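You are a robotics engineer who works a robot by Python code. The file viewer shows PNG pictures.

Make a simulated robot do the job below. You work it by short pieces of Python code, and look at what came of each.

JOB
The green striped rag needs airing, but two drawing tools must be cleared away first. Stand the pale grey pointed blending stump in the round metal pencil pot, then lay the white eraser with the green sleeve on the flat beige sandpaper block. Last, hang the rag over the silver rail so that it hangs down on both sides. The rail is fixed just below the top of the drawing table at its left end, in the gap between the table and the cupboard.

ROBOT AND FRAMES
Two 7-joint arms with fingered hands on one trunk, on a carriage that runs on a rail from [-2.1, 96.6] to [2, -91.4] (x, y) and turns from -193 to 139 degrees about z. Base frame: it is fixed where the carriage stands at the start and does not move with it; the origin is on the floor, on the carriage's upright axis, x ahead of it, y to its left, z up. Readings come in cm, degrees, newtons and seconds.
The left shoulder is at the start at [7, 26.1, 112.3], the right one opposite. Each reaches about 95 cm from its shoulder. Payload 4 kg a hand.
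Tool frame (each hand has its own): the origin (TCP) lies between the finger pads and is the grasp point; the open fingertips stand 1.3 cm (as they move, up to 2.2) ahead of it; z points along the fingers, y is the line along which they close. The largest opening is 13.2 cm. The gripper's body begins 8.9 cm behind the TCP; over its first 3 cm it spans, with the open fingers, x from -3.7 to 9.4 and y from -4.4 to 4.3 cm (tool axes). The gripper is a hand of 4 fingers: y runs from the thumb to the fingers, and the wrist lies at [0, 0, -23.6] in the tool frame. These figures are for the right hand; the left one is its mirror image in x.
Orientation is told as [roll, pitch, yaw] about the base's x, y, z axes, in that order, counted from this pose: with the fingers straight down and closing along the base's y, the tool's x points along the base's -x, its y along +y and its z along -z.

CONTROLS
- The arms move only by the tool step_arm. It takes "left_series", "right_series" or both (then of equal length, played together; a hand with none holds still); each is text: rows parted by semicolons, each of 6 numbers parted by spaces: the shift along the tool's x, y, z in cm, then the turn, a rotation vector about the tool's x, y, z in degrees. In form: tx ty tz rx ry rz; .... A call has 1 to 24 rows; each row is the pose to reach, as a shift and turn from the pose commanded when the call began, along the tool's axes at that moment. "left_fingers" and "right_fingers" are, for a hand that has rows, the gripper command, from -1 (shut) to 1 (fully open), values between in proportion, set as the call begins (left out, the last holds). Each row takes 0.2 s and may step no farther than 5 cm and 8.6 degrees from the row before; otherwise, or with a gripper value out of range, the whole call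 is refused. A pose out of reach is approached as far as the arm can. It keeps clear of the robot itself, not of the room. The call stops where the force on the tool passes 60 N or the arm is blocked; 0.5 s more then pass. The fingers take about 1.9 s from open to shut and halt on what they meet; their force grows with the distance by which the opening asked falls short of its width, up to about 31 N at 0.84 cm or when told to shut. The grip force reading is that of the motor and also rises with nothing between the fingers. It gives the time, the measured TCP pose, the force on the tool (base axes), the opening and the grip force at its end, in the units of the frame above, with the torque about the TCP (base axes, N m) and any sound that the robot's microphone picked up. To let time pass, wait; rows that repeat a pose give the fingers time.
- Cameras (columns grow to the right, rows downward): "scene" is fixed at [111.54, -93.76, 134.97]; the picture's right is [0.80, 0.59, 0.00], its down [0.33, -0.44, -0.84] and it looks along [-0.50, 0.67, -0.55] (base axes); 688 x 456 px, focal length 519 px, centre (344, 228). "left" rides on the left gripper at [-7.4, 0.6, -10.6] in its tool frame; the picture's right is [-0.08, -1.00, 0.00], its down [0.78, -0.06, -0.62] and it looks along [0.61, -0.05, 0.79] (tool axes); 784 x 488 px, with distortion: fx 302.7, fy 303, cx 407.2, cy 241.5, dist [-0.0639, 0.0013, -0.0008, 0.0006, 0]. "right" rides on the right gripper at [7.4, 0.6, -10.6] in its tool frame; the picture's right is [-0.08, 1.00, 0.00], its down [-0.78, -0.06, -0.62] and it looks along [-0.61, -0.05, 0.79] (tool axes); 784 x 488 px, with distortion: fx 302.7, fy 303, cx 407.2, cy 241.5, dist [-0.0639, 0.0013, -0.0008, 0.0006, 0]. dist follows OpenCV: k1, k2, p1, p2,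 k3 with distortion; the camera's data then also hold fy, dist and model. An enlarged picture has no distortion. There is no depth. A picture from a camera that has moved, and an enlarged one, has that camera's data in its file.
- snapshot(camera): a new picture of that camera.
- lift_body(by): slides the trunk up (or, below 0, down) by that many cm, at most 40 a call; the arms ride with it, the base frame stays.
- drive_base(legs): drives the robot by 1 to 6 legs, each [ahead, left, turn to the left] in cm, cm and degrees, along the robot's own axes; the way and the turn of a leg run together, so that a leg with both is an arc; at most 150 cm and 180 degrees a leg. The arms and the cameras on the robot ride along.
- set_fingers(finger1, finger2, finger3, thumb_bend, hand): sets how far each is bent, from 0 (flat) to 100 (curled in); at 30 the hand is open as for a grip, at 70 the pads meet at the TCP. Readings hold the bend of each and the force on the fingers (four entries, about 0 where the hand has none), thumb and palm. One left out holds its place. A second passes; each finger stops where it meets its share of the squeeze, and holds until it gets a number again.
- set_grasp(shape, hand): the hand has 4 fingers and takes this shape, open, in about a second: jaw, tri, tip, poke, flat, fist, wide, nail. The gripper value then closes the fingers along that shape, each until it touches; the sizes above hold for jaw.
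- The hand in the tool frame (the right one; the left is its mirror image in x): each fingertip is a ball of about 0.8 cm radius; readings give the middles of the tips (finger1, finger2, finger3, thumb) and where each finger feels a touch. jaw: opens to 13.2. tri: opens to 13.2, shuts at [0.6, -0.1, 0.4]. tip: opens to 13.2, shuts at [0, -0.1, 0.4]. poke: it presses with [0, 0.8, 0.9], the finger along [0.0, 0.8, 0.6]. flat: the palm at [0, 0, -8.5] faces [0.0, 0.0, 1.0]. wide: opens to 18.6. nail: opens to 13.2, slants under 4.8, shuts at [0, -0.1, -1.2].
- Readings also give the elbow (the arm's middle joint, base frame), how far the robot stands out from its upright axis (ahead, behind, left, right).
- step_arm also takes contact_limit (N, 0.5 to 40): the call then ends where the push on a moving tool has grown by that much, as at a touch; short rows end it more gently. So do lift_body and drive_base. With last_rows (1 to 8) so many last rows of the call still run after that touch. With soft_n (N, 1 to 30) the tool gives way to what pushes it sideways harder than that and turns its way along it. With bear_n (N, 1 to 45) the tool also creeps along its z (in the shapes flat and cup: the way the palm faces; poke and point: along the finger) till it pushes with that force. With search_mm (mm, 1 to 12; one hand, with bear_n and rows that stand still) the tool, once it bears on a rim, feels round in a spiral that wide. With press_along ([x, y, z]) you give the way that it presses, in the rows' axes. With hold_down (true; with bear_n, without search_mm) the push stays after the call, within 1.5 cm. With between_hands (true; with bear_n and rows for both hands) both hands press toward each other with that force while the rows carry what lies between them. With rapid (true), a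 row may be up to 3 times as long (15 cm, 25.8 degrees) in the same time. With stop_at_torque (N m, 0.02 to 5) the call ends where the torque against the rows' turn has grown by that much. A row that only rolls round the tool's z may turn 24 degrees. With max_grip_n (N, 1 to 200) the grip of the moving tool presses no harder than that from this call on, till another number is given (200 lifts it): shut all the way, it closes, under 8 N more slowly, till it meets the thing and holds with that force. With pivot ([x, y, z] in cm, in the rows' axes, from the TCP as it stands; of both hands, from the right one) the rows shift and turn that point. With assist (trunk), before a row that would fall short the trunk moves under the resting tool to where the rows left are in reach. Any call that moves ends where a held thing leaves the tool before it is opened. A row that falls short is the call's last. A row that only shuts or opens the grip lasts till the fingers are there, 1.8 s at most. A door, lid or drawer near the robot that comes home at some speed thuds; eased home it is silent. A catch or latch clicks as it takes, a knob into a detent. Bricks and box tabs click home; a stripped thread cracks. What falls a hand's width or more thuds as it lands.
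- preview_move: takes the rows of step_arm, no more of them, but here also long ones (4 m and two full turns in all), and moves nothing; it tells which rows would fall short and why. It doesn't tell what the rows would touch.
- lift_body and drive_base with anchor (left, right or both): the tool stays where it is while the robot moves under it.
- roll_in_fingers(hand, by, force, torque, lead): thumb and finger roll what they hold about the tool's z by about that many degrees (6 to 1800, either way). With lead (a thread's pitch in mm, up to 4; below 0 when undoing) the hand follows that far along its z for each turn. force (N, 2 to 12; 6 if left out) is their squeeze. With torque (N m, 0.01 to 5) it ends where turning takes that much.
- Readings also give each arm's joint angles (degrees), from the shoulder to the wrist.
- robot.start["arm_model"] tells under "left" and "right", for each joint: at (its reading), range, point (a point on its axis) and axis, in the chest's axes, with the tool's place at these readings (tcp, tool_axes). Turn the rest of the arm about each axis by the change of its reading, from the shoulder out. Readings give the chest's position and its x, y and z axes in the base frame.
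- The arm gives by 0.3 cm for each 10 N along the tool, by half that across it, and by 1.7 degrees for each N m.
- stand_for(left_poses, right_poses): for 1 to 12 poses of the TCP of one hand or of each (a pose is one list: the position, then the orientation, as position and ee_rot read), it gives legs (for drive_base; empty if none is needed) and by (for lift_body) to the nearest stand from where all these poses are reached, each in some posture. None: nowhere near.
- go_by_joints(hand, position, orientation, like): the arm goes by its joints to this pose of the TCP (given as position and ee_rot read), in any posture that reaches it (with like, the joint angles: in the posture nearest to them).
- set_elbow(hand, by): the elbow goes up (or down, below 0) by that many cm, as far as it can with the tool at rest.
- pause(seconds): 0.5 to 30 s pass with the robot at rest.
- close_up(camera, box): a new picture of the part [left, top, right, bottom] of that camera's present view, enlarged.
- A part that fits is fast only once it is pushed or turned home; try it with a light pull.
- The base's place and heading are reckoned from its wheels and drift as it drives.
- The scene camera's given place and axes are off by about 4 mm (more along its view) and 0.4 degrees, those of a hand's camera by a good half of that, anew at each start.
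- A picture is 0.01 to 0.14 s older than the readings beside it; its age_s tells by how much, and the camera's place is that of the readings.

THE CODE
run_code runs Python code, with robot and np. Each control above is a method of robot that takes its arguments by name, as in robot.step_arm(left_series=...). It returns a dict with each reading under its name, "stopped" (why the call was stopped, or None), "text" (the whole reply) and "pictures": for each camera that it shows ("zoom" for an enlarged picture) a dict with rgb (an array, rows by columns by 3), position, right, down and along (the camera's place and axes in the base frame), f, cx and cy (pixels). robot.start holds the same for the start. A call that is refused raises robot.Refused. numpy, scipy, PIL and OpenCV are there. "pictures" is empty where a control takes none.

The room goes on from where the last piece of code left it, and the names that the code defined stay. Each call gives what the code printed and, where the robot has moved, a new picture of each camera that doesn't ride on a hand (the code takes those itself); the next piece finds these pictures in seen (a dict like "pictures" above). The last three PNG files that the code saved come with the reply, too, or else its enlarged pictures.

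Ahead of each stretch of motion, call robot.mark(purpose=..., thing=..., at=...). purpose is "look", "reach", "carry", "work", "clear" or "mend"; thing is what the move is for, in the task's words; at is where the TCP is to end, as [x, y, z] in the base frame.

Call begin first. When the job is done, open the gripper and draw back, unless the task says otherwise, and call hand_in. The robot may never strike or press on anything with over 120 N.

Request:
begin()

```text
The code runs in /workdir/runs/start0.
clock: 0.0
left_position: [59.51, 3.09, 106.81]
left_ee_rot: [0.0, 0.1, -0.1]
left_wrist_force: [0.2, 0.1, 0.6]
left_torque: [-0.01, 0.03, 0.02]
left_finger_gap: 13.17
left_gripper_force: 0.0
left_shape: jaw
left_bend: [30.0, 30.0, 30.0, 30.0]
left_finger forces: [0.1, 0.1, 0.1, 0.0, 0.1, 0.0]
left_fingertips: [[-2.28, 7.34, 0.53], [-0.02, 7.46, 0.44], [2.32, 7.41, 0.47], [0.04, -7.63, 0.37]]
left_joint angles: [102.9, 11.4, -81.1, 62.7, -83.7, 105.9, -36.9]
left_elbow: [42.99, 30.31, 121.08]
right_position: [33.16, -35.24, 104.34]
right_ee_rot: [0.0, 0.0, -0.1]
right_wrist_force: [-0.1, 0.0, 0.0]
right_torque: [-0.03, -0.04, -0.01]
right_finger_gap: 13.19
right_gripper_force: 0.1
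right_shape: jaw
right_bend: [30.0, 30.0, 30.0, 30.0]
right_finger forces: [0.0, 0.0, 0.0, 0.0, 0.0, 0.0]
right_fingertips: [[2.33, 7.3, 0.57], [0.04, 7.44, 0.44], [-2.3, 7.34, 0.45], [0.02, -7.43, 0.38]]
right_joint angles: [85.1, 75.1, -54.4, 126.4, -71.5, 115.2, 145.1]
right_elbow: [19.38, -61.52, 113.19]
trunk travel left (down, up): [-60.0, 34.0]
robot x, y, heading: [0.08, -0.08, -0.1]
stands out: [69.8, 21.9, 117.8, 112.6]
chest position: [0.04, 0.01, 112.21]
chest axes: [[1.0, 0.0, 0.0], [0.0, 1.0, 0.0], [0.0, 0.0, 1.0]]
at 0 s; pictures: scene
```

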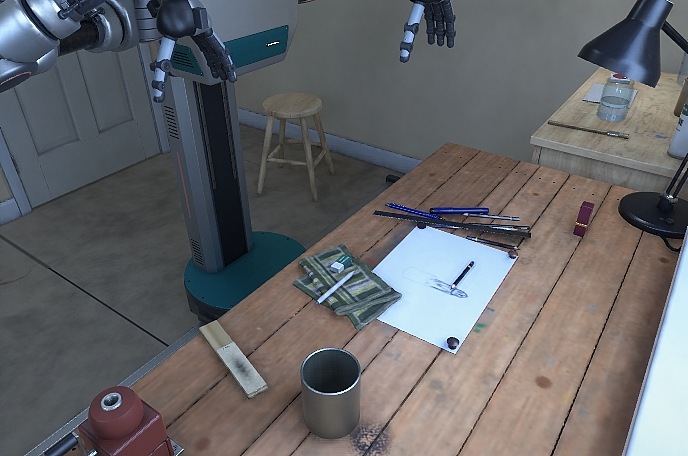

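```python
import json, numpy as np
from PIL import Image
print({k:(v if k not in('pictures','text') else '...') for k,v in robot.start.items()})
def save(p,name):
    Image.fromarray(np.asarray(p['rgb']).astype('uint8')).save(name)
S0=robot.start['pictures']['scene']
print({k:v for k,v in S0.items() if k!='rgb'})
l=robot.snapshot(camera='left'); r=robot.snapshot(camera='right')
L0=l['pictures']['left']; R0=r['pictures']['right']
print({k:v for k,v in L0.items() if k!='rgb'})
print({k:v for k,v in R0.items() if k!='rgb'})
save(L0,'L0.png'); save(R0,'R0.png')
z=robot.close_up(camera='scene',box=[270,225,420,345]); Z0=z['pictures']['zoom']; save(Z0,'Z0.png')
print({k:v for k,v in Z0.items() if k!='rgb'}, Z0['rgb'].shape)
```

```text
{'stopped': None, 'text': '...', 'clock': 0.0, 'left_position': [59.51, 3.09, 106.81], 'left_ee_rot': [0.0, 0.1, -0.1], 'left_wrist_force': [0.2, 0.1, 0.6], 'left_torque': [-0.01, 0.03, 0.02], 'left_finger_gap': 13.17, 'left_gripper_force': 0.0, 'left_shape': 'jaw', 'left_bend': [30.0, 30.0, 30.0, 30.0], 'left_finger forces': [0.1, 0.1, 0.1, 0.0, 0.1, 0.0], 'left_fingertips': [[-2.28, 7.34, 0.53], [-0.02, 7.46, 0.44], [2.32, 7.41, 0.47], [0.04, -7.63, 0.37]], 'left_joint angles': [102.9, 11.4, -81.1, 62.7, -83.7, 105.9, -36.9], 'left_elbow': [42.99, 30.31, 121.08], 'right_position': [33.16, -35.24, 104.34], 'right_ee_rot': [0.0, 0.0, -0.1], 'right_wrist_force': [-0.1, 0.0, 0.0], 'right_torque': [-0.03, -0.04, -0.01], 'right_finger_gap': 13.19, 'right_gripper_force': 0.1, 'right_shape': 'jaw', 'right_bend': [30.0, 30.0, 30.0, 30.0], 'right_finger forces': [0.0, 0.0, 0.0, 0.0, 0.0, 0.0], 'right_fingertips': [[2.33, 7.3, 0.57], [0.04, 7.44, 0.44], [-2.3, 7.34, 0.45], [0.02, -7.43, 0.38]], 'right_joint angles': [85.1, 75.1, -54.4, 126.4, -71.5, 115.2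, 145.1], 'right_elbow': [19.38, -61.52, 113.19], 'trunk travel left (down, up)': [-60.0, 34.0], 'robot x, y, heading': [0.08, -0.08, -0.1], 'stands out': [69.8, 21.9, 117.8, 112.6], 'chest position': [0.04, 0.01, 112.21], 'chest axes': [[1.0, 0.0, 0.0], [0.0, 1.0, 0.0], [0.0, 0.0, 1.0]], 'pictures': '...', 'arm_model': {'left': {'at': [102.94, 11.4, -81.1, 62.66, -83.69, 105.86, -36.86], 'range': [[-66.0, 170.0], [-23.0, 147.0], [-147.0, 147.0], [2.0, 144.0], [-164.0, 164.0], [-115.0, 115.0], [-172.0, 172.0]], 'point': [[7.0, 18.79, 0.0], [7.0, 26.1, 0.0], [17.68, 28.31, 2.45], [43.09, 30.43, 8.79], [51.62, 24.24, 12.01], [59.41, 3.06, 18.15], [59.41, 3.06, 12.65]], 'axis': [[0.0, -1.0, 0.0], [-0.2239, 0.0, 0.9746], [-0.9554, -0.1976, -0.2195], [0.251, -0.1516, -0.9561], [-0.5771, 0.7695, -0.2735], [0.8, 0.5999, 0.0], [-0.0001, 0.0001, 1.0]], 'slides': [False, False, False, False, False, False, False], 'tcp': [59.41, 3.06, -5.48], 'tool_axes': [[-1.0, 0.0, -0.0001], [0.0, 1.0, -0.0001], [0.0001, -0.0001, -1.0]]}, 'right': {'at': [85.05, 75.07, -54.38, 126.41, -71.53, 115.16, 145.1], 'range': [[-66.0, 170.0], [-23.0, 147.0], [-147.0, 147.0], [2.0, 144.0], [-164.0, 164.0], [-115.0, 115.0], [-172.0, 172.0]], 'point': [[7.0, -18.8, 0.0], [7.0, -26.11, 0.0], [9.87, -36.91, -0.25], [19.17, -61.45, 0.78], [26.84, -55.65, 6.17], [33.17, -35.28, 15.74], [33.17, -35.27, 10.24]], 'axis': [[0.0, -1.0, 0.0], [-0.0862, 0.0, -0.9963], [0.2567, -0.9662, -0.0222], [-0.4906, -0.1501, 0.8584], [0.5179, 0.742, 0.4257], [-0.8201, 0.5722, 0.0004], [0.0, 0.0007, -1.0]], 'slides': [False, False, False, False, False, False, False], 'tcp': [33.17, -35.26, -7.89], 'tool_axes': [[-1.0, 0.0, 0.0], [0.0, 1.0, 0.0007], [0.0, 0.0007, -1.0]]}}}
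{'position': array([111.54, -93.76, 134.97]), 'right': array([0.8042, 0.5943, 0.    ]), 'down': array([ 0.3259, -0.4411, -0.8362]), 'along': array([-0.4969,  0.6725, -0.5484]), 'f': 519.4, 'cx': 344.0, 'cy': 228.0, 'age_s': 0.069}
{'position': array([ 66.84,   3.66, 117.42]), 'right': array([ 0.0777, -0.997 ,  0.    ]), 'down': array([-0.7844, -0.0612,  0.6172]), 'along': array([-0.6153, -0.0479, -0.7868]), 'f': 302.7, 'cx': 407.2, 'cy': 241.5, 'fy': 303.0, 'dist': array([-0.0639,  0.0013, -0.0008,  0.0006,  0.    ]), 'model': 'radial', 'age_s': 0.07}
{'position': array([ 25.73, -34.7 , 114.87]), 'right': array([7.72e-02, 9.97e-01, 7.00e-04]), 'down': array([ 0.784 , -0.0611,  0.6178]), 'along': array([ 0.616 , -0.0471, -0.7864]), 'f': 302.7, 'cx': 407.2, 'cy': 241.5, 'fy': 303.0, 'dist': array([-0.0639,  0.0013, -0.0008,  0.0006,  0.    ]), 'model': 'radial', 'age_s': 0.091}
{'position': array([111.54, -93.76, 134.97]), 'right': array([0.8042, 0.5943, 0.    ]), 'down': array([ 0.3259, -0.4411, -0.8362]), 'along': array([-0.4969,  0.6725, -0.5484]), 'f': 1973.9, 'cx': 340.2, 'cy': 11.4, 'age_s': 0.069} (456, 688, 3)
at 0 s; pictures: L0.png, R0.png, Z0.png
```

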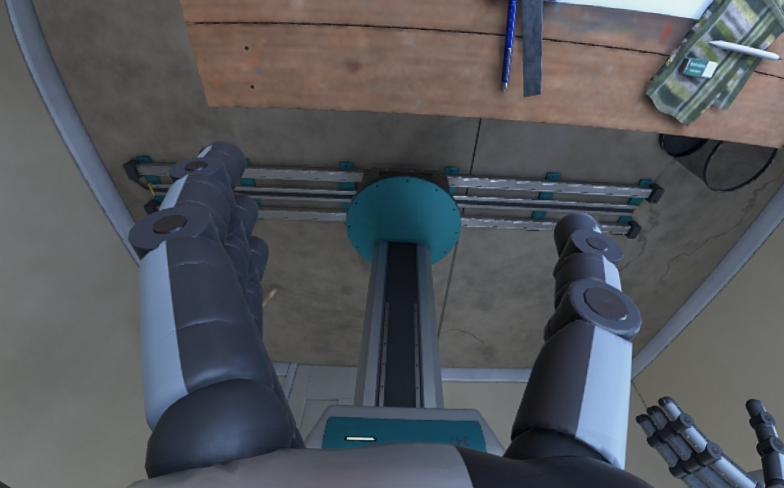

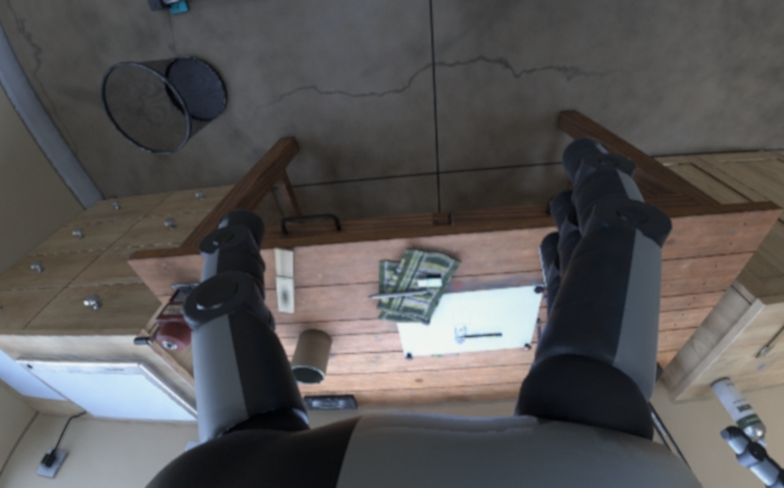

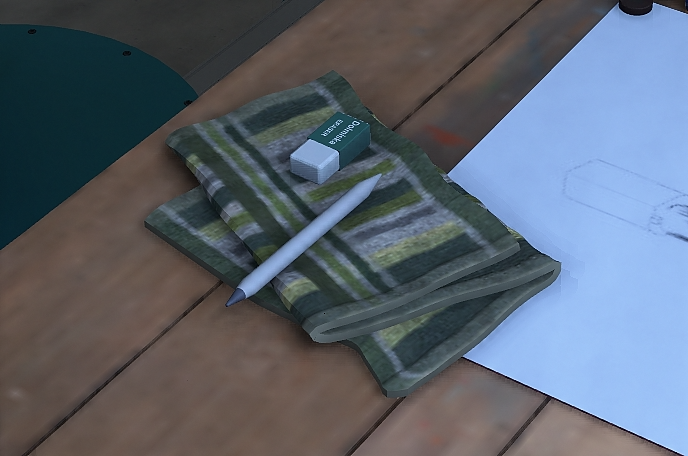

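```python
def zoom(cam,box,name):
    z=robot.close_up(camera=cam,box=box)['pictures']['zoom']; save(z,name); return z
Z1=zoom('scene',[420,100,660,260],'Z1.png')
Z2=zoom('scene',[170,300,410,456],'Z2.png')
Z3=zoom('right',[544,150,784,420],'Z3.png')
```

```text
at 0 s; pictures: Z1.png, Z2.png, Z3.png
```

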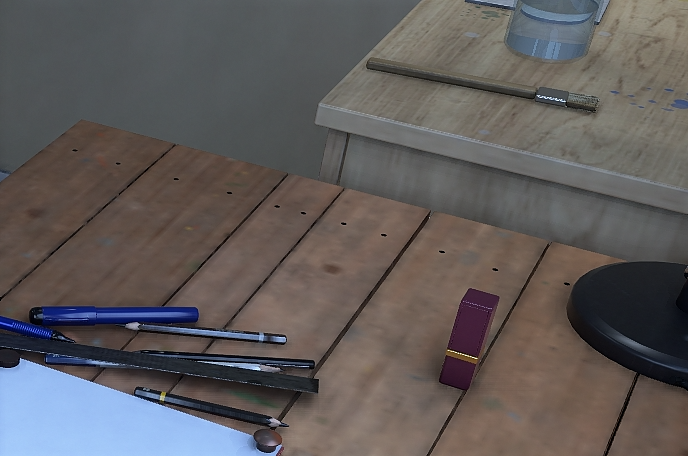

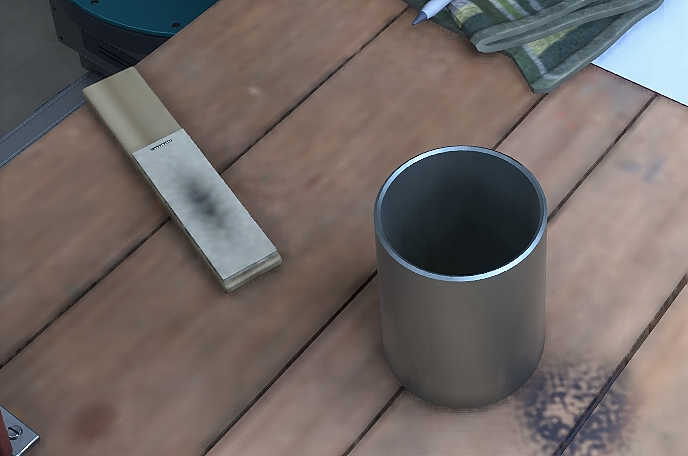

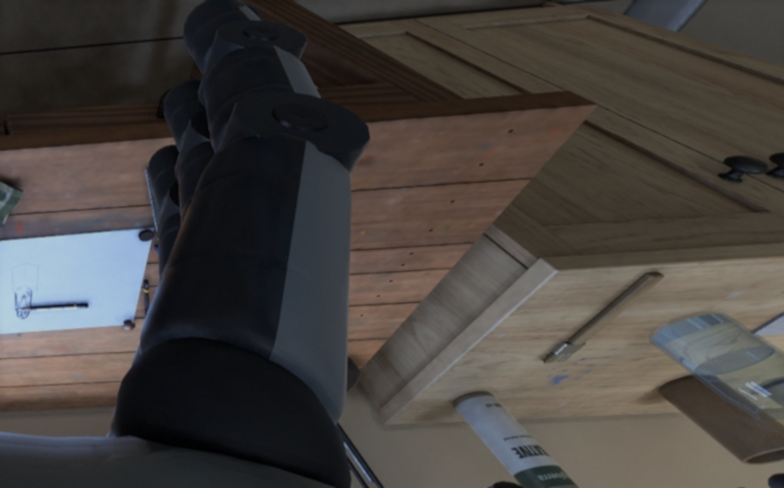

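```python
import cv2
def ray(p,u,v):
    if p.get('dist') is not None:
        K=np.array([[p['f'],0,p['cx']],[0,p.get('fy',p['f']),p['cy']],[0,0,1.]])
        x,y=cv2.undistortPointsIter(np.array([[[u,v]]],float),K,np.array(p['dist'],float),None,None,(3,50,1e-9))[0,0]
    else:
        x=(u-p['cx'])/p['f']; y=(v-p['cy'])/p['f']
    d=np.array(p['along'])+x*np.array(p['right'])+y*np.array(p['down'])
    return np.array(p['position'],float), d/np.linalg.norm(d)
def onz(p,u,v,z):
    o,d=ray(p,u,v); return o+d*(z-o[2])/d[2]
def tri(*obs):
    A=np.zeros((3,3));b=np.zeros(3);rs=[]
    for p,u,v in obs:
        o,d=ray(p,u,v);M=np.eye(3)-np.outer(d,d);A+=M;b+=M@o;rs.append((o,M))
    X=np.linalg.solve(A,b)
    return X.round(2),[round(float(np.linalg.norm(M@(X-o))),2) for o,M in rs]
def proj(p,X):
    d=np.array(X,float)-p['position']; z=d@p['along']; x=d@p['right']/z; y=d@p['down']/z
    if p.get('dist') is not None:
        k1,k2,p1,p2,k3=p['dist']; r2=x*x+y*y; s=1+k1*r2+k2*r2*r2+k3*r2**3
        x,y=x*s+2*p1*x*y+p2*(r2+2*x*x), y*s+p1*(r2+2*y*y)+2*p2*x*y
    return np.array([p['cx']+p['f']*x,p['cy']+p.get('fy',p['f'])*y])
ZL1=zoom('left',[630,0,784,135],'ZL1.png')
ZR1=zoom('right',[360,235,480,335],'ZR1.png')
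ZR2=zoom('right',[255,235,375,395],'ZR2.png')
for z in (ZL1,ZR1,ZR2): print({k:v for k,v in z.items() if k!='rgb'})
print(tri((S0,448.5,142.5),(L0,208,106),(R0,783,209)))
```

```text
{'position': array([ 66.84,   3.66, 117.42]), 'right': array([ 0.0777, -0.997 ,  0.    ]), 'down': array([-0.7844, -0.0612,  0.6172]), 'along': array([-0.6153, -0.0479, -0.7868]), 'f': 784.0, 'cx': -516.8, 'cy': 776.2, 'age_s': 0.07}
{'position': array([ 25.73, -34.7 , 114.87]), 'right': array([7.72e-02, 9.97e-01, 7.00e-04]), 'down': array([ 0.784 , -0.0611,  0.6178]), 'along': array([ 0.616 , -0.0471, -0.7864]), 'f': 1465.3, 'cx': 329.2, 'cy': 31.3, 'age_s': 0.091}
{'position': array([ 25.73, -34.7 , 114.87]), 'right': array([7.72e-02, 9.97e-01, 7.00e-04]), 'down': array([ 0.784 , -0.0611,  0.6178]), 'along': array([ 0.616 , -0.0471, -0.7864]), 'f': 892.0, 'cx': 672.2, 'cy': 19.0, 'age_s': 0.091}
(array([55.35, 29.82, 75.33]), [0.95, 0.35, 0.87])
at 0 s; pictures: ZL1.png, ZR1.png, ZR2.png
```

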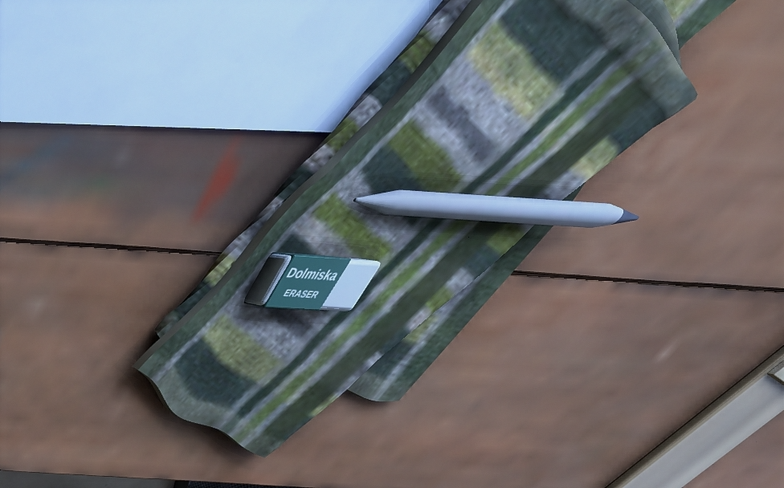

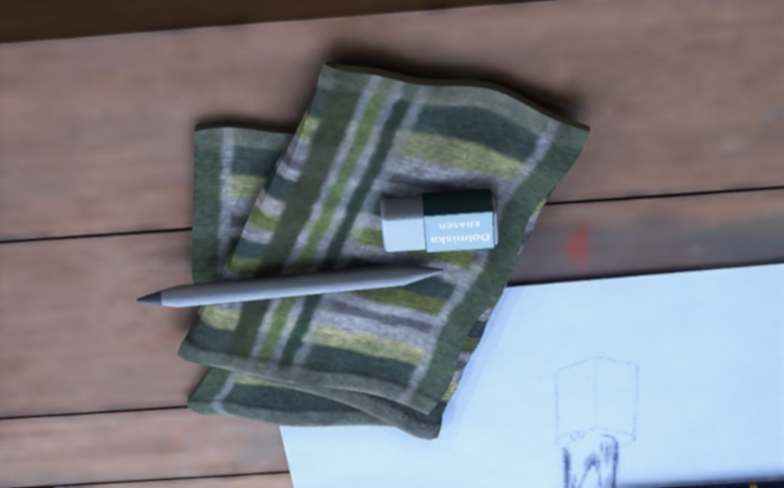

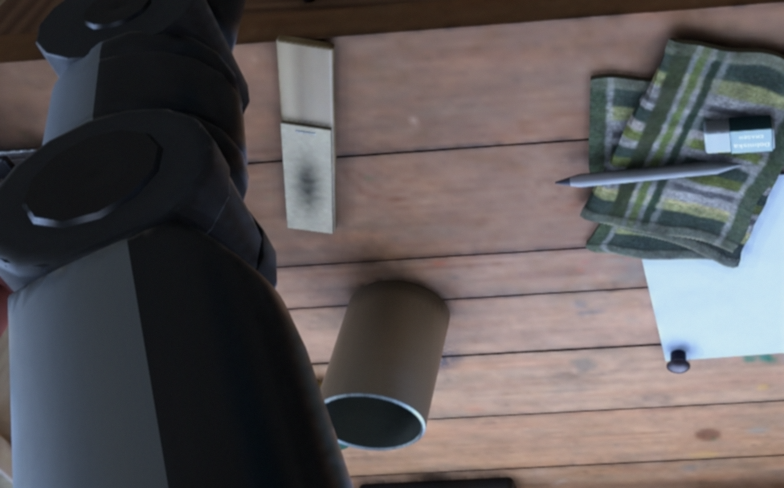

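```python
print('stump dark',tri((Z0,226,305),(ZL1,638,218),(ZR1,138,300)))
print('stump other',tri((Z0,382,174),(ZL1,354,200),(ZR1,442,270)))
print('er -x-y',tri((Z0,290,155),(ZL1,351,310),(ZR1,385,217)))
print('er +x-y',tri((Z0,318,170),(ZL1,380,262),(ZR1,386,251)))
print('er +x+y',tri((Z0,370,124),(ZL1,287,254),(ZR1,497,248)))
print('er -x+y',tri((Z0,341,111),(ZL1,264,305),(ZR1,496,212)))
print('rag top -x-y',tri((Z0,167,139),(ZL1,264,455),(ZR1,325,66)))
print('rag top -x+y',tri((Z0,335,71),(ZL1,137,366),(ZR1,589,128)))
print('rag top +x-y',tri((Z0,309,333),(ZL1,696,96),(ZR1,180,352)))
print('rag bottom -x-y',tri((Z0,145,222),(ZL1,394,401),(ZR1,196,127)))
print('rag bottom +x-y',tri((Z0,388,392),(ZR1,189,404)))
print('rag  +x+y',tri((Z0,560,264),(ZR1,438,436)))
print('rag  top +x+y',tri((Z0,520,244),(ZR1,430,413)))
print('block a',tri((Z2,83,90),(ZR2,277,40)))
print('block b',tri((Z2,134,66),(ZR2,333,46)))
print('block c',tri((Z2,277,251),(ZR2,333,233)))
print('block d',tri((Z2,223,279),(ZR2,288,228)))
print('block m1',tri((Z2,133,153),(ZR2,281,123)))
print('block m2',tri((Z2,183,129),(ZR2,333,126)))
print('pot top',tri((Z2,461,213),(ZR2,373,421)))
print('paper corner',tri((S0,455,353),(ZR2,666,362)))
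```

```text
stump dark (array([ 68.68, -44.97,  76.86]), [0.58, 0.09, 0.61])
stump other (array([ 68.45, -33.06,  76.38]), [0.7, 0.04, 0.68])
er -x-y (array([ 64.62, -35.17,  77.15]), [0.62, 0.07, 0.62])
er +x-y (array([ 66.4 , -35.21,  77.08]), [0.58, 0.03, 0.59])
er +x+y (array([ 66.4 , -31.  ,  77.21]), [0.62, 0.08, 0.64])
er -x+y (array([ 64.56, -31.08,  77.28]), [0.68, 0.06, 0.66])
rag top -x-y (array([ 58.15, -36.75,  76.11]), [0.66, 0.09, 0.7])
rag top -x+y (array([ 61.62, -27.62,  76.39]), [0.75, 0.06, 0.75])
rag top +x-y (array([ 72.46, -43.9 ,  76.44]), [0.58, 0.14, 0.64])
rag bottom -x-y (array([ 61.01, -41.72,  75.64]), [0.63, 0.07, 0.64])
rag bottom +x-y (array([ 76.72, -44.13,  75.62]), [0.62, 0.62])
rag  +x+y (array([ 78.81, -33.61,  76.4 ]), [0.62, 0.62])
rag  top +x+y (array([ 76.8 , -33.87,  76.73]), [0.65, 0.65])
block a (array([ 56.35, -59.05,  75.83]), [0.51, 0.51])
block b (array([ 57.13, -56.05,  75.76]), [0.55, 0.55])
block c (array([ 73.14, -61.06,  76.11]), [0.54, 0.54])
block d (array([ 72.25, -63.86,  76.19]), [0.53, 0.53])
block m1 (array([ 62.49, -60.86,  76.18]), [0.54, 0.54])
block m2 (array([ 63.21, -57.95,  75.97]), [0.53, 0.53])
pot top (array([ 83.43, -59.22,  84.05]), [0.48, 0.48])
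paper corner (array([ 91.92, -39.8 ,  75.76]), [0.65, 0.65])
at 0 s; pictures: none, as the robot has not moved
```

```python
print('cupboard corner',tri((Z1,318,104),(Z3,558,270)))
print('table corner',tri((Z1,82,120),(Z3,596,105),(L0,208,106)))
print('brush end',tri((Z1,368,63),(Z3,660,274)))
Z4=zoom('scene',[130,10,260,110],'Z4.png')
Z5=zoom('scene',[370,0,480,75],'Z5.png')
ZL2=zoom('left',[150,0,560,135],'ZL2.png')
```

```text
cupboard corner (array([75.83, 35.56, 80.25]), [0.85, 0.85])
table corner (array([55.34, 29.69, 75.47]), [0.93, 0.9, 0.29])
brush end (array([76.61, 46.79, 80.83]), [0.77, 0.77])
at 0 s; pictures: Z4.png, Z5.png, ZL2.png
```

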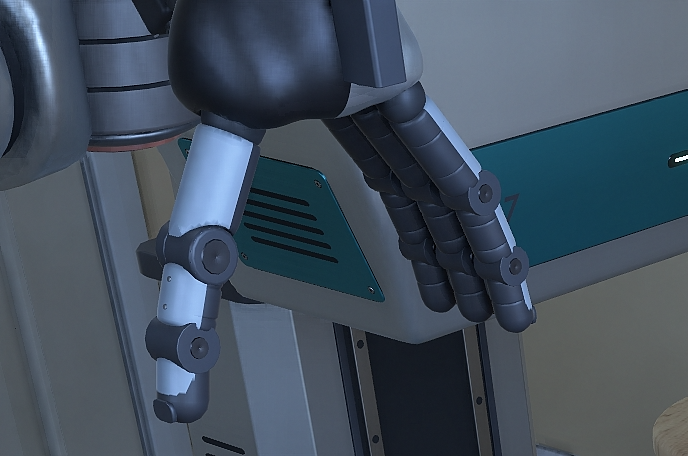

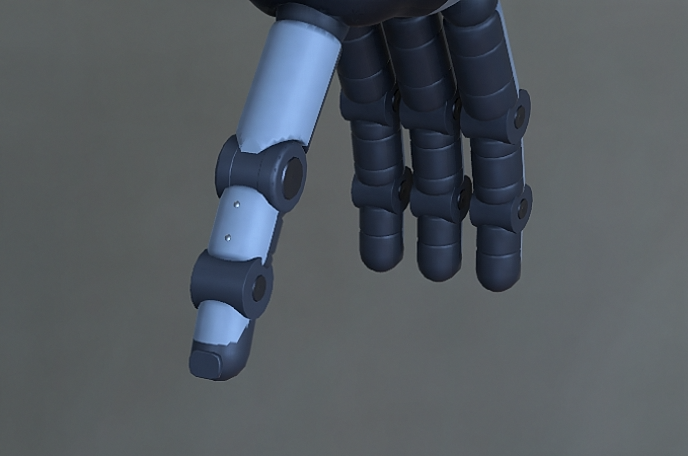

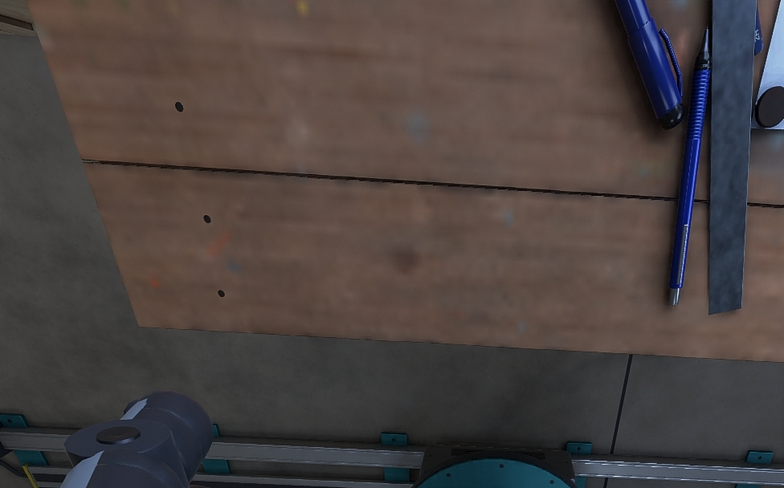

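```python
from scipy.spatial.transform import Rotation as Rot
from scipy.optimize import least_squares
R00=np.diag([-1.,1,-1])
def Rof(rpy): return Rot.from_euler('xyz',rpy,degrees=True).as_matrix()@R00
def rpyof(R): return Rot.from_matrix(R@R00.T).as_euler('xyz',degrees=True)
st=robot.start
def tipsw(s,h): return np.array(s[h+'_position'])+np.array(s[h+'_fingertips'])@Rof(s[h+'_ee_rot']).T
TR=tipsw(st,'right');TL=tipsw(st,'left')
for X in TR: print(proj(Z4,X).round(0))
for X in TL: print(proj(Z5,X).round(0))
for X in TR: print('R0',proj(R0,X).round(0))
for X in TL: print('L0',proj(L0,X).round(0))
for X in TR: print('L0 sees right',proj(L0,X).round(0))
for X in TL: print('R0 sees left',proj(R0,X).round(0))
ZL3=zoom('left',[620,380,784,488],'ZL3.png')
ZR3=zoom('right',[690,400,784,488],'ZR3.png')
for X in TR: print('ZL3',proj(ZL3,X).round(0))
for X in TL: print('ZR3',proj(ZR3,X).round(0))
```

```text
[422. 311.]
[460. 317.]
[497. 329.]
[166. 413.]
[478. 295.]
[422. 282.]
[363. 273.]
[198. 376.]
R0 [589. 158.]
R0 [579. 209.]
R0 [564. 251.]
R0 [245. 231.]
L0 [226. 156.]
L0 [236. 206.]
L0 [250. 248.]
L0 [573. 231.]
L0 sees right [643. 420.]
L0 sees right [653. 413.]
L0 sees right [666. 403.]
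L0 sees right [751. 406.]
R0 sees left [828. 419.]
R0 sees left [842. 409.]
R0 sees left [855. 397.]
R0 sees left [739. 438.]
ZL3 [108. 134.]
ZL3 [143. 113.]
ZL3 [186.  86.]
ZL3 [519. 127.]
ZR3 [904. 191.]
ZR3 [1012.  165.]
ZR3 [1120.  129.]
ZR3 [351. 184.]
at 0 s; pictures: ZL3.png, ZR3.png
```

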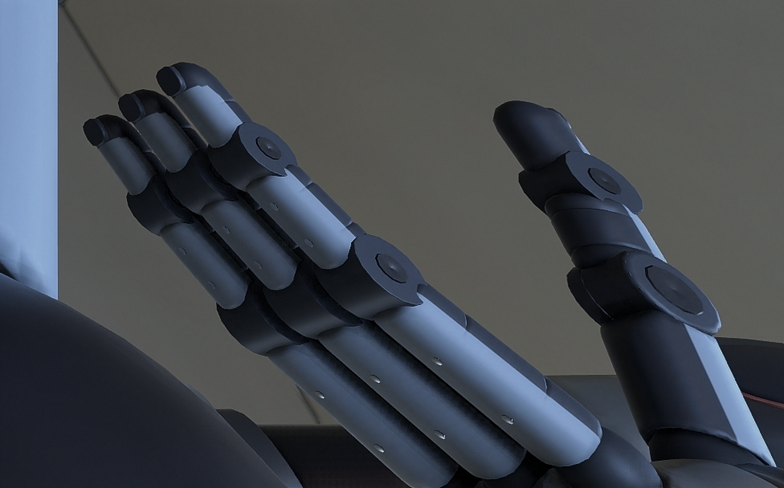

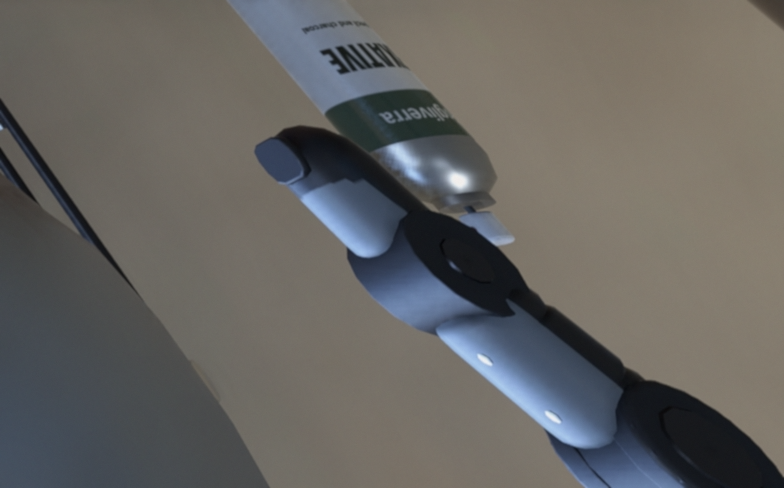

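```python
ZR4=zoom('right',[520,120,660,280],'ZR4.png')
ZR5=zoom('right',[190,190,300,290],'ZR5.png')
ZL4=zoom('left',[160,125,290,285],'ZL4.png')
ZL5=zoom('left',[530,195,640,295],'ZL5.png')
for X in TR[:3]: print('ZR4',proj(ZR4,X).round(0))
print('ZR5',proj(ZR5,TR[3]).round(0))
for X in TL[:3]: print('ZL4',proj(ZL4,X).round(0))
print('ZL5',proj(ZL5,TL[3]).round(0))
print(ZR4['f'],ZR5['f'],ZL4['f'],ZL5['f'])
Image.fromarray(np.vstack([ZR4['rgb'],ZR5['rgb']])).point(lambda v:int(255*(v/255)**0.6)).save('a.png')
Image.fromarray(np.vstack([ZL4['rgb'],ZL5['rgb']])).point(lambda v:int(255*(v/255)**0.6)).save('b.png')
```

```text
ZR4 [379. 125.]
ZR4 [346. 277.]
ZR4 [299. 398.]
ZR5 [400. 203.]
ZL4 [402. 103.]
ZL4 [436. 253.]
ZL4 [480. 374.]
ZL5 [327. 175.]
872.8 1423.2 873.6 1417.9
at 0 s; pictures: ZL5.png, a.png, b.png
```

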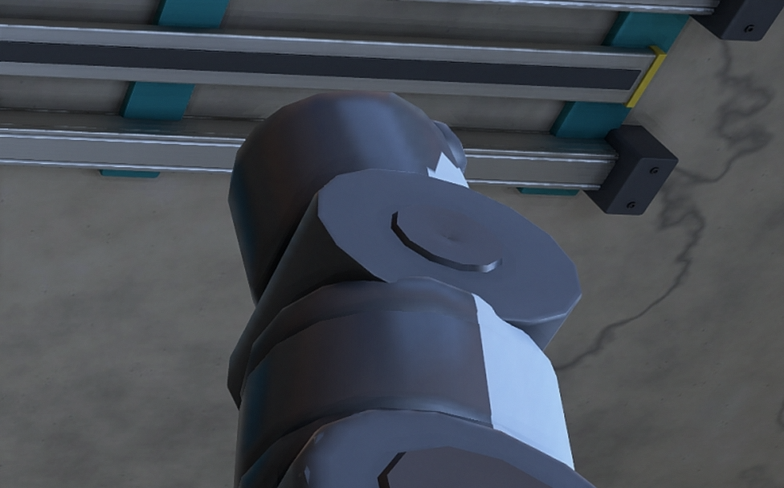

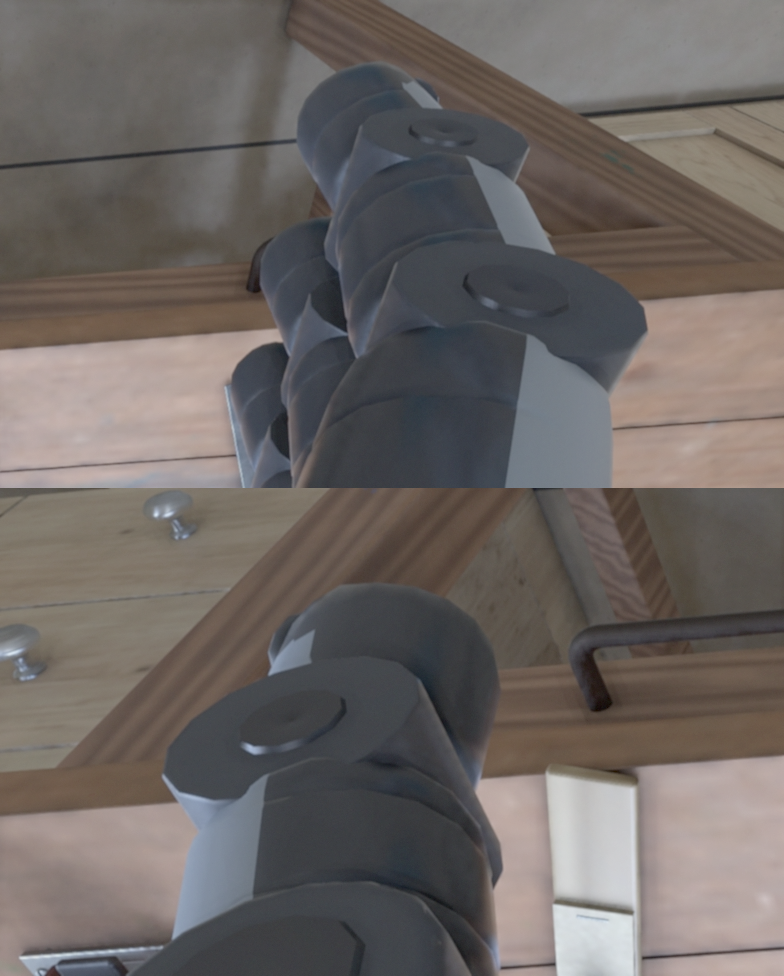

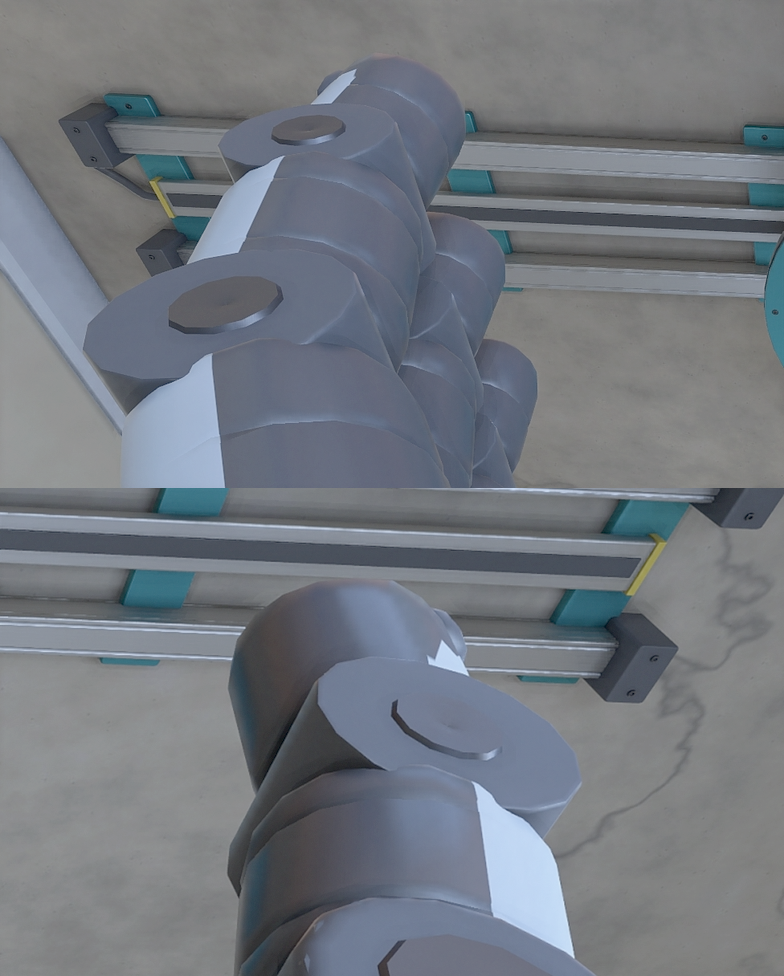

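```python
CAL={'scene':np.zeros(6),'left':np.zeros(6),'right':np.zeros(6)}
def fix(p,cam,c=None):
    c=CAL[cam] if c is None else c
    B=np.array([p['right'],p['down'],p['along']],float).T
    u,_,vt=np.linalg.svd(B);B=u@vt
    B2=B@Rot.from_rotvec(np.radians(c[3:])).as_matrix()
    q=dict(p);q['position']=np.array(p['position'])+B@c[:3];q['right'],q['down'],q['along']=B2.T
    return q
nomR=np.array([[2.3,7.4,.5],[0,7.4,.5],[-2.3,7.4,.5],[0,-7.55,.4]]);nomL=nomR*[-1,1,1]
TRn=np.array(st['right_position'])+nomR@Rof(st['right_ee_rot']).T
TLn=np.array(st['left_position'])+nomL@Rof(st['left_ee_rot']).T
known=[('scene',Z4,TRn[3],186,400,.12),('scene',Z4,TRn[0],437,293,.12),('scene',Z4,TRn[1],476,303,.12),('scene',Z4,TRn[2],513,312,.12),
('scene',Z5,TLn[3],223,355,.12),('scene',Z5,TLn[0],498,269,.12),('scene',Z5,TLn[1],439,259,.12),('scene',Z5,TLn[2],381,250,.12),
('left',ZL3,TRn[0],112,135,.25),('left',ZL3,TRn[1],147,111,.25),('left',ZL3,TRn[2],188,85,.25),('left',ZL3,TRn[3],520,125,.25),
('right',ZR3,TLn[3],305,165,.25),
('right',ZR4,TRn[0],362,126,.1),('right',ZR4,TRn[1],316,272,.1),('right',ZR4,TRn[2],279,391,.1),('right',ZR5,TRn[3],408,185,.1),
('left',ZL4,TLn[0],402,118,.1),('left',ZL4,TLn[1],450,264,.1),('left',ZL4,TLn[2],489,387,.1),('left',ZL5,TLn[3],320,180,.1)]
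s,l_,r_='scene','left','right'
pts={'stump dark':[(s,Z0,226,305),(l_,ZL1,638,218),(r_,ZR1,138,300)],
'stump other':[(s,Z0,382,174),(l_,ZL1,354,200),(r_,ZR1,442,270)],
'er1':[(s,Z0,290,155),(l_,ZL1,351,310),(r_,ZR1,385,217)],
'er2':[(s,Z0,318,170),(l_,ZL1,380,262),(r_,ZR1,386,251)],
'er3':[(s,Z0,370,124),(l_,ZL1,287,254),(r_,ZR1,497,248)],
'er4':[(s,Z0,341,111),(l_,ZL1,264,305),(r_,ZR1,496,212)],
'ragT-x-y':[(s,Z0,167,139),(l_,ZL1,264,455),(r_,ZR1,325,66)],
'ragT-x+y':[(s,Z0,335,71),(l_,ZL1,137,366),(r_,ZR1,589,128)],
'ragT+x-y':[(s,Z0,309,333),(l_,ZL1,696,96),(r_,ZR1,180,352)],
'ragB-x-y':[(s,Z0,145,222),(l_,ZL1,394,401),(r_,ZR1,196,127)],
'ragB+x-y':[(s,Z0,388,392),(r_,ZR1,189,404)],
'ragB+x+y':[(s,Z0,560,264),(r_,ZR1,438,436)],
'ragT+x+y':[(s,Z0,520,244),(r_,ZR1,430,413)],
'blka':[(s,Z2,83,90),(r_,ZR2,277,40)],'blkb':[(s,Z2,134,66),(r_,ZR2,333,46)],
'blkc':[(s,Z2,277,251),(r_,ZR2,333,233)],'blkd':[(s,Z2,223,279),(r_,ZR2,288,228)],
'blkm1':[(s,Z2,133,153),(r_,ZR2,281,123)],'blkm2':[(s,Z2,183,129),(r_,ZR2,333,126)],
'pot':[(s,Z2,461,213),(r_,ZR2,373,421)],
'cup':[(s,Z1,318,104),(r_,Z3,558,270)],
'tcorner':[(s,Z1,82,120),(r_,Z3,596,105),(l_,ZL2,138,326)],
'h1':[(s,Z1,75,150),(r_,Z3,511,131),(l_,ZL2,221,293)],
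'h2':[(s,Z1,119,163),(r_,Z3,481,164),(l_,ZL2,207,219)],
'h3':[(s,Z1,176,179),(r_,Z3,452,202),(l_,ZL2,179,106)],
'h4':[(s,Z1,229,193),(r_,Z3,431,229)],
'brush':[(s,Z1,368,63),(r_,Z3,660,274)]}
names=list(pts)
def miss(p,u,v,X):
    o,d=ray(p,u,v);w=X-o;e=w-d*(w@d);a=np.cross(d,p['down']);a/=np.linalg.norm(a);return np.array([e@a,e@np.cross(d,a)])
def solve():
    names=list(pts)
    def res(x):
        C={'scene':x[:6],'left':x[6:12],'right':x[12:18]};out=[]
        out+=list(x[:6]/[.3,.3,.6,.3,.3,.3])+list(x[6:12]/[.18,.18,.3,.2,.2,.2])+list(x[12:18]/[.18,.18,.3,.2,.2,.2])
        for cam,p,X,u,v,sg in known: out+=list(miss(fix(p,cam,C[cam]),u,v,X)/sg)
        for i,n in enumerate(names):
            X=x[18+3*i:21+3*i]
            for cam,p,u,v in pts[n]: out+=list(miss(fix(p,cam,C[cam]),u,v,X)/.12)
        return np.array(out)
    x0=np.r_[np.zeros(18),np.concatenate([tri(*[(p,u,v) for c,p,u,v in pts[n]])[0] for n in names])]
    o=least_squares(res,x0,loss='soft_l1',f_scale=2,max_nfev=15);x=o.x
    CAL.update(scene=x[:6],left=x[6:12],right=x[12:18]);print({k:v.round(2) for k,v in CAL.items()},np.sqrt(np.mean(o.fun**2)))
    P={}
    for n in names:
        t=tri(*[(fix(p,c),u,v) for c,p,u,v in pts[n]]);P[n]=t[0];print(n,t)
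    return P
P=solve()
```

```text
{'scene': array([-0.26,  0.04, -0.4 , -0.42, -0.22,  0.02]), 'left': array([-0.06, -0.16, -0.04, -0.04, -0.06,  0.14]), 'right': array([ 0.09,  0.13, -0.4 , -0.03,  0.15, -0.11])} 0.38226332409901054
stump dark (array([ 68.76, -45.29,  76.58]), [0.02, 0.02, 0.02])
stump other (array([ 68.49, -33.28,  76.07]), [0.06, 0.05, 0.03])
er1 (array([ 64.65, -35.42,  76.83]), [0.03, 0.05, 0.05])
er2 (array([ 66.44, -35.46,  76.77]), [0.07, 0.02, 0.06])
er3 (array([ 66.43, -31.21,  76.89]), [0.06, 0.09, 0.08])
er4 (array([ 64.58, -31.29,  76.96]), [0.05, 0.06, 0.03])
ragT-x-y (array([ 58.15, -37.03,  75.74]), [0.05, 0.05, 0.07])
ragT-x+y (array([ 61.61, -27.81,  76.03]), [0.07, 0.06, 0.1])
ragT+x-y (array([ 72.55, -44.19,  76.16]), [0.05, 0.07, 0.05])
ragB-x-y (array([ 61.05, -42.04,  75.29]), [0.04, 0.03, 0.02])
ragB+x-y (array([ 76.88, -44.43,  75.39]), [0.0, 0.0])
ragB+x+y (array([ 78.87, -33.79,  76.15]), [0.04, 0.04])
ragT+x+y (array([ 76.86, -34.07,  76.47]), [0.01, 0.01])
blka (array([ 56.6 , -59.67,  75.53]), [0.04, 0.04])
blkb (array([ 57.36, -56.62,  75.45]), [0.05, 0.05])
blkc (array([ 73.43, -61.57,  75.95]), [0.01, 0.01])
blkd (array([ 72.56, -64.41,  76.04]), [0.01, 0.01])
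blkm1 (array([ 62.78, -61.45,  75.96]), [0.05, 0.05])
blkm2 (array([ 63.48, -58.5 ,  75.73]), [0.01, 0.01])
pot (array([ 83.69, -59.62,  84.  ]), [0.08, 0.08])
cup (array([75.47, 35.58, 79.91]), [0.0, 0.0])
tcorner (array([55.11, 29.92, 74.94]), [0.02, 0.09, 0.08])
h1 (array([57.79, 23.24, 75.04]), [0.02, 0.02, 0.03])
h2 (array([62.3 , 23.08, 75.01]), [0.08, 0.06, 0.03])
h3 (array([67.95, 23.15, 75.09]), [0.02, 0.01, 0.02])
h4 (array([72.78, 23.57, 74.95]), [0.02, 0.02])
brush (array([76.21, 46.78, 80.49]), [0.11, 0.11])
at 0 s; pictures: none, as the robot has not moved
```

```python
F=lambda p,c: fix(p,c)
z1=F(Z1,'scene');z2=F(Z2,'scene');s0=F(S0,'scene');z3=F(Z3,'right')
print('cup edge',[onz(z1,u,v,79.9).round(1) for u,v in[(318,104),(500,145),(686,187),(420,2)]])
print('table edge',[onz(z1,u,v,75).round(1) for u,v in[(82,120),(288,174),(430,211),(600,255)]])
print('lamp base',[onz(s0,u,v,76.5).round(1) for u,v in[(618,206),(660,192),(660,230)]])
print('lipstick',onz(z1,458,385,75).round(1))
print('cup body', tri((z1,329,130),(z3,536,259)))
rim=np.array([onz(z2,u,v,84.0) for u,v in[(374,212),(547,212),(461,146),(461,281),(400,164),(522,261),(400,261),(522,164)]])
o=least_squares(lambda c:np.hypot(rim[:,0]-c[0],rim[:,1]-c[1])-c[2],[83,-59,4]);print('pot',o.x,o.fun.round(2))
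print('pot base',onz(z2,463,409,75), np.hypot(*(onz(z2,463,409,75)[:2]-o.x[:2])))
AM=st['arm_model']
def fk(h,q,full=False):
    m=AM[h];R=np.eye(3);t=np.zeros(3);ps=[]
    for i in range(7):
        a=np.array(m['axis'][i]);a=a/np.linalg.norm(a);p=np.array(m['point'][i]);Ri=Rot.from_rotvec(a*np.radians(q[i]-m['at'][i])).as_matrix()
        ps.append(R@p+t)
        t=R@(p-Ri@p)+t;R=R@Ri
    X=R@np.array(m['tcp'])+t;Rt=R@np.array(m['tool_axes']).T
    return (X,Rt,ps) if full else (X,Rt)
def ik(h,X,R,q0,chest=(0.04,0,112.2),head=0,w=0.01):
    Rc=Rot.from_euler('z',head,degrees=True).as_matrix();Xc=Rc.T@(np.array(X)-chest);Rr=Rc.T@R
    rg=np.array(AM[h]['range']);q0=np.clip(q0,rg[:,0]+1,rg[:,1]-1)
    def f(q):
        x,r=fk(h,q);return np.r_[x-Xc,30*Rot.from_matrix(r@Rr.T).as_rotvec(),w*0.1*(q-q0)]
    o=least_squares(f,q0,bounds=(rg[:,0],rg[:,1]));x,r,ps=fk(h,o.x,True)
    return o.x,float(np.linalg.norm(o.fun[:6])),Rc@ps[3]+chest
def Rzx(z,x):
    z=np.array(z,float);z/=np.linalg.norm(z);x=np.array(x,float);x-=z*(x@z);x/=np.linalg.norm(x);return np.array([x,np.cross(z,x),z]).T
def Ryp(yaw,tilt):  # yaw about base z, then tilt about the tool's y (positive: fingers swing toward tool +x)
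    return Rof([0,0,yaw])@Rot.from_euler('y',tilt,degrees=True).as_matrix()
q=np.array(st['right_joint angles'])
for nm,X,R in[('grasp',[68.7,-42.3,77.3],Ryp(91.3,-25)),('pot180',[83,-59.6,87],Ryp(180,50)),('pot160',[83,-59.6,87],Ryp(160,50)),('pot140',[83,-59.6,87],Ryp(140,50)),('eraser',[65.5,-33.3,77],Ryp(90,0)),('block',[68,-61.5,77.3],Ryp(163,0))]:
    q,e,el=ik('right',X,R,q);print(nm,q.round(0),round(e,2),el.round(0),R[:,2].round(2))
```

```text
cup edge [array([75.5, 35.6, 79.9]), array([91.2, 36.4, 79.9]), array([105.6,  37.1,  79.9]), array([74.7, 68. , 79.9])]
table edge [array([55.2, 29.8, 75. ]), array([75.6, 30.3, 75. ]), array([88.2, 30.6, 75. ]), array([101.7,  31. ,  75. ])]
lamp base [array([101.6,  18.6,  76.5]), array([107.8,  30.7,  76.5]), array([110.7,  13.7,  76.5])]
lipstick [97.9  4.7 75. ]
cup body (array([76.7 , 36.45, 77.31]), [0.03, 0.03])
pot [ 83.5404971  -59.55506377   3.80227609] [ 0.   -0.01 -0.05  0.01  0.07  0.04 -0.06 -0.  ]
pot base [ 85.7672697  -62.49836455  75.        ] 3.6907364758705663
grasp [ 69.  39. -65.  27. -83.  88. -18.] 0.0 [ 36. -47. 102.] [-0.01  0.42 -0.91]
pot180 [  67.   48.  -56.   33.  -89.   40. -120.] 0.0 [ 33. -52. 103.] [ 0.77 -0.   -0.64]
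pot160 [  71.   49.  -64.   44. -122.   41.  -71.] 0.0 [ 33. -52. 105.] [ 0.72 -0.26 -0.64]
pot140 [  76.   42.  -68.   42. -142.   54.  -40.] 0.0 [ 36. -49. 106.] [ 0.59 -0.49 -0.64]
eraser [  65.   39.  -62.   64. -112.   92.   19.] 0.0 [ 35. -48. 101.] [ 0.  0. -1.]
block [  75.   35.   -7.    7. -164.   84. -107.] 0.52 [ 37. -47. 107.] [ 0.  0. -1.]
at 0 s; pictures: none, as the robot has not moved
```

```python
from scipy.interpolate import CubicSpline, PchipInterpolator
from scipy.spatial.transform import RotationSpline, Slerp
ST=dict(st)
def upd(r):
    for k,v in r.items():
        if k not in('pictures','text'): ST[k]=v
    return r
def pose(h): return np.array(ST[h+'_position'],float),Rof(ST[h+'_ee_rot'])
def path(h,wps,ds=4.0,da=7.5,n=None,start=None,ease=True):
    p0,R0_=start or pose(h);Ps=[p0]+[np.array(w[0],float) for w in wps];Rs=[R0_]
    for w in wps: Rs.append(Rs[-1] if w[1] is None else w[1])
    c=[max(np.linalg.norm(Ps[i+1]-Ps[i])/ds,np.degrees(Rot.from_matrix(Rs[i+1]@Rs[i].T).magnitude())/da,1e-3) for i in range(len(wps))]
    t=np.r_[0,np.cumsum(c)]
    if len(wps)>1: fp=PchipInterpolator(t,np.array(Ps))
    else: fp=lambda u:Ps[0]+np.outer(u/t[-1],Ps[1]-Ps[0])
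    fr=Slerp(t,Rot.from_matrix(Rs))
    u=np.linspace(0,t[-1],400);X=fp(u);Q=fr(u)
    cost=np.r_[0,np.cumsum(np.maximum(np.linalg.norm(np.diff(X,axis=0),axis=1)/ds,np.degrees((Q[1:]*Q[:-1].inv()).magnitude())/da)+1e-9)]
    if n is None: n=max(1,int(np.ceil(cost[-1]+(1.0 if ease and cost[-1]>2 else 0))))
    w=np.ones(n)
    if ease and n>=4: w[0]=w[-1]=.5
    uu=np.clip(np.interp(np.cumsum(w)/w.sum()*cost[-1],cost,u),0,t[-1])
    return list(zip(fp(uu),fr(uu).as_matrix()))
def rows(h,ps,start=None):
    p0,R0_=start or pose(h)
    return '; '.join(' '.join('%.3f'%v for v in np.r_[R0_.T@(p-p0),Rot.from_matrix(R0_.T@R).as_rotvec(degrees=True)]) for p,R in ps)
def show(r,h):
    print('stopped',r.get('stopped'),'| t',r.get('clock'))
    for k in('position','ee_rot','wrist_force','finger_gap','gripper_force','finger forces','fingertips','joint angles','elbow'): print(' ',k,r.get(h+'_'+k))
    print('  chest',r.get('chest position'),r.get('robot x, y, heading'))
    for k in r:
        if 'sound' in k or 'touch' in k or 'heard' in k: print(' ',k,r[k])
def go(h,wps,fingers=None,hold=0,pk={},**kw):
    ps=path(h,wps,**pk);ps+= [ps[-1]]*hold
    a={h+'_series':rows(h,ps)}
    if fingers is not None:a[h+'_fingers']=fingers
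    r=upd(robot.step_arm(**a,**kw));show(r,h);return r
def prev(h,wps,**pk):
    ps=path(h,wps,**pk);print(len(ps),'rows');r=robot.preview_move(**{h+'_series':rows(h,ps)});print(r['text'])
def snap(cam,name):
    p=robot.snapshot(camera=cam)['pictures'][cam];save(p,name);return p
Rg=Ryp(91.3,-25)
pre=np.array([68.7,-42.8,77.7])-Rg[:,2]*8
print(pre)
prev('right',[([52,-42,97],Ryp(52,-12)),(pre,Rg)])
robot.mark(purpose='reach',thing='blending stump',at=[68.7,-42.8,77.5])
r=upd(robot.set_grasp(shape='tip',hand='right'));print(r['text'])
```

```text
[ 68.77670465 -46.18007587  84.9504623 ]
14 rows
every row is in reach
right fingertips at the last pose, as now bent (base frame): [[61.5, -48.2, 83.5], [61.4, -46.1, 84.5], [61.4, -44.0, 85.5], [76.3, -45.8, 84.6]]
clock: 0.9
left_position: [59.51, 3.09, 106.81]
left_ee_rot: [0.0, 0.1, -0.1]
left_wrist_force: [-0.2, -0.1, 0.5]
left_torque: [0.0, 0.0, 0.01]
left_finger_gap: 13.17
left_gripper_force: 0.0
left_shape: jaw
left_bend: [30.0, 30.0, 30.0, 30.0]
left_finger forces: [0.1, 0.0, 0.0, 0.0, 0.1, 0.0]
left_fingertips: [[-2.28, 7.34, 0.53], [-0.02, 7.46, 0.44], [2.32, 7.41, 0.47], [0.04, -7.63, 0.37]]
left_joint angles: [102.9, 11.4, -81.1, 62.7, -83.7, 105.9, -36.9]
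left_elbow: [43.02, 30.54, 120.98]
right_position: [33.16, -35.24, 104.34]
right_ee_rot: [0.0, 0.0, -0.1]
right_wrist_force: [0.5, 0.4, -0.4]
right_torque: [0.03, 0.03, 0.0]
right_finger_gap: 13.2
right_gripper_force: 0.1
right_shape: tip
right_bend: [6.0, 30.0, 6.0, 25.0]
right_finger forces: [0.1, 0.0, 0.0, 0.0, 0.0, 0.0]
right_fingertips: [[2.35, 9.88, -1.05], [0.04, 7.44, 0.44], [-2.25, 9.9, -0.89], [0.05, -7.55, 0.34]]
right_joint angles: [85.1, 75.1, -54.4, 126.4, -71.5, 115.2, 145.1]
right_elbow: [19.38, -61.52, 113.19]
trunk travel left (down, up): [-60.0, 34.0]
robot x, y, heading: [0.08, -0.08, -0.1]
stands out: [69.8, 21.8, 117.8, 112.6]
chest position: [0.04, 0.01, 112.21]
chest axes: [[1.0, 0.0, 0.0], [0.0, 1.0, 0.0], [0.0, 0.0, 1.0]]
at 1 s; pictures: scene
```

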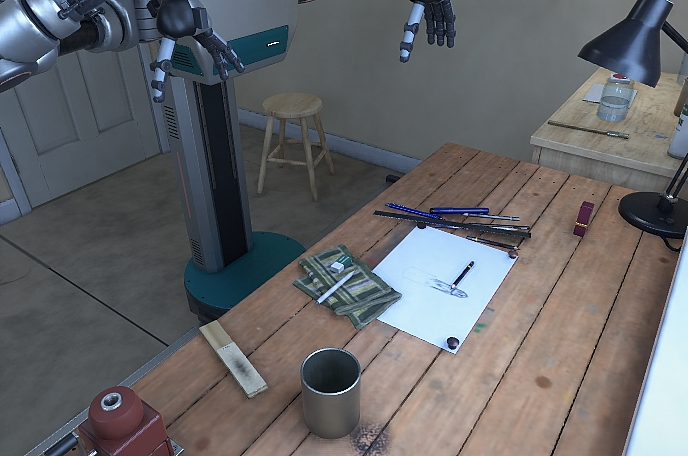

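```python
r=go('right',[([52,-42,97],Ryp(52,-12)),(pre,Rg)],fingers=-0.6)
R1=snap('right','R1.png')
r1=fix(R1,'right')
print(proj(r1,P['stump dark']),proj(r1,P['stump other']))
```

```text
stopped None | t 4.2
  position [68.77, -46.09, 85.03]
  ee_rot [0.1, -25.3, 91.2]
  wrist_force [0.2, -0.1, 0.8]
  finger_gap 2.71
  gripper_force 0.0
  finger forces [0.0, 0.1, 0.0, 0.0, 0.1, 0.0]
  fingertips [[2.36, 10.32, -1.28], [-0.04, 2.09, 0.44], [-2.27, 10.22, -1.17], [0.06, -2.33, 0.32]]
  joint angles [76.0, 39.7, -60.9, 21.9, -88.8, 96.5, -20.5]
  elbow [36.8, -48.08, 106.76]
  chest [-0.05, -0.01, 112.53] [0.08, -0.08, -0.1]
[399.60349274 104.88678313] [410.74296406 207.20864473]
at 4 s; pictures: scene, R1.png
```

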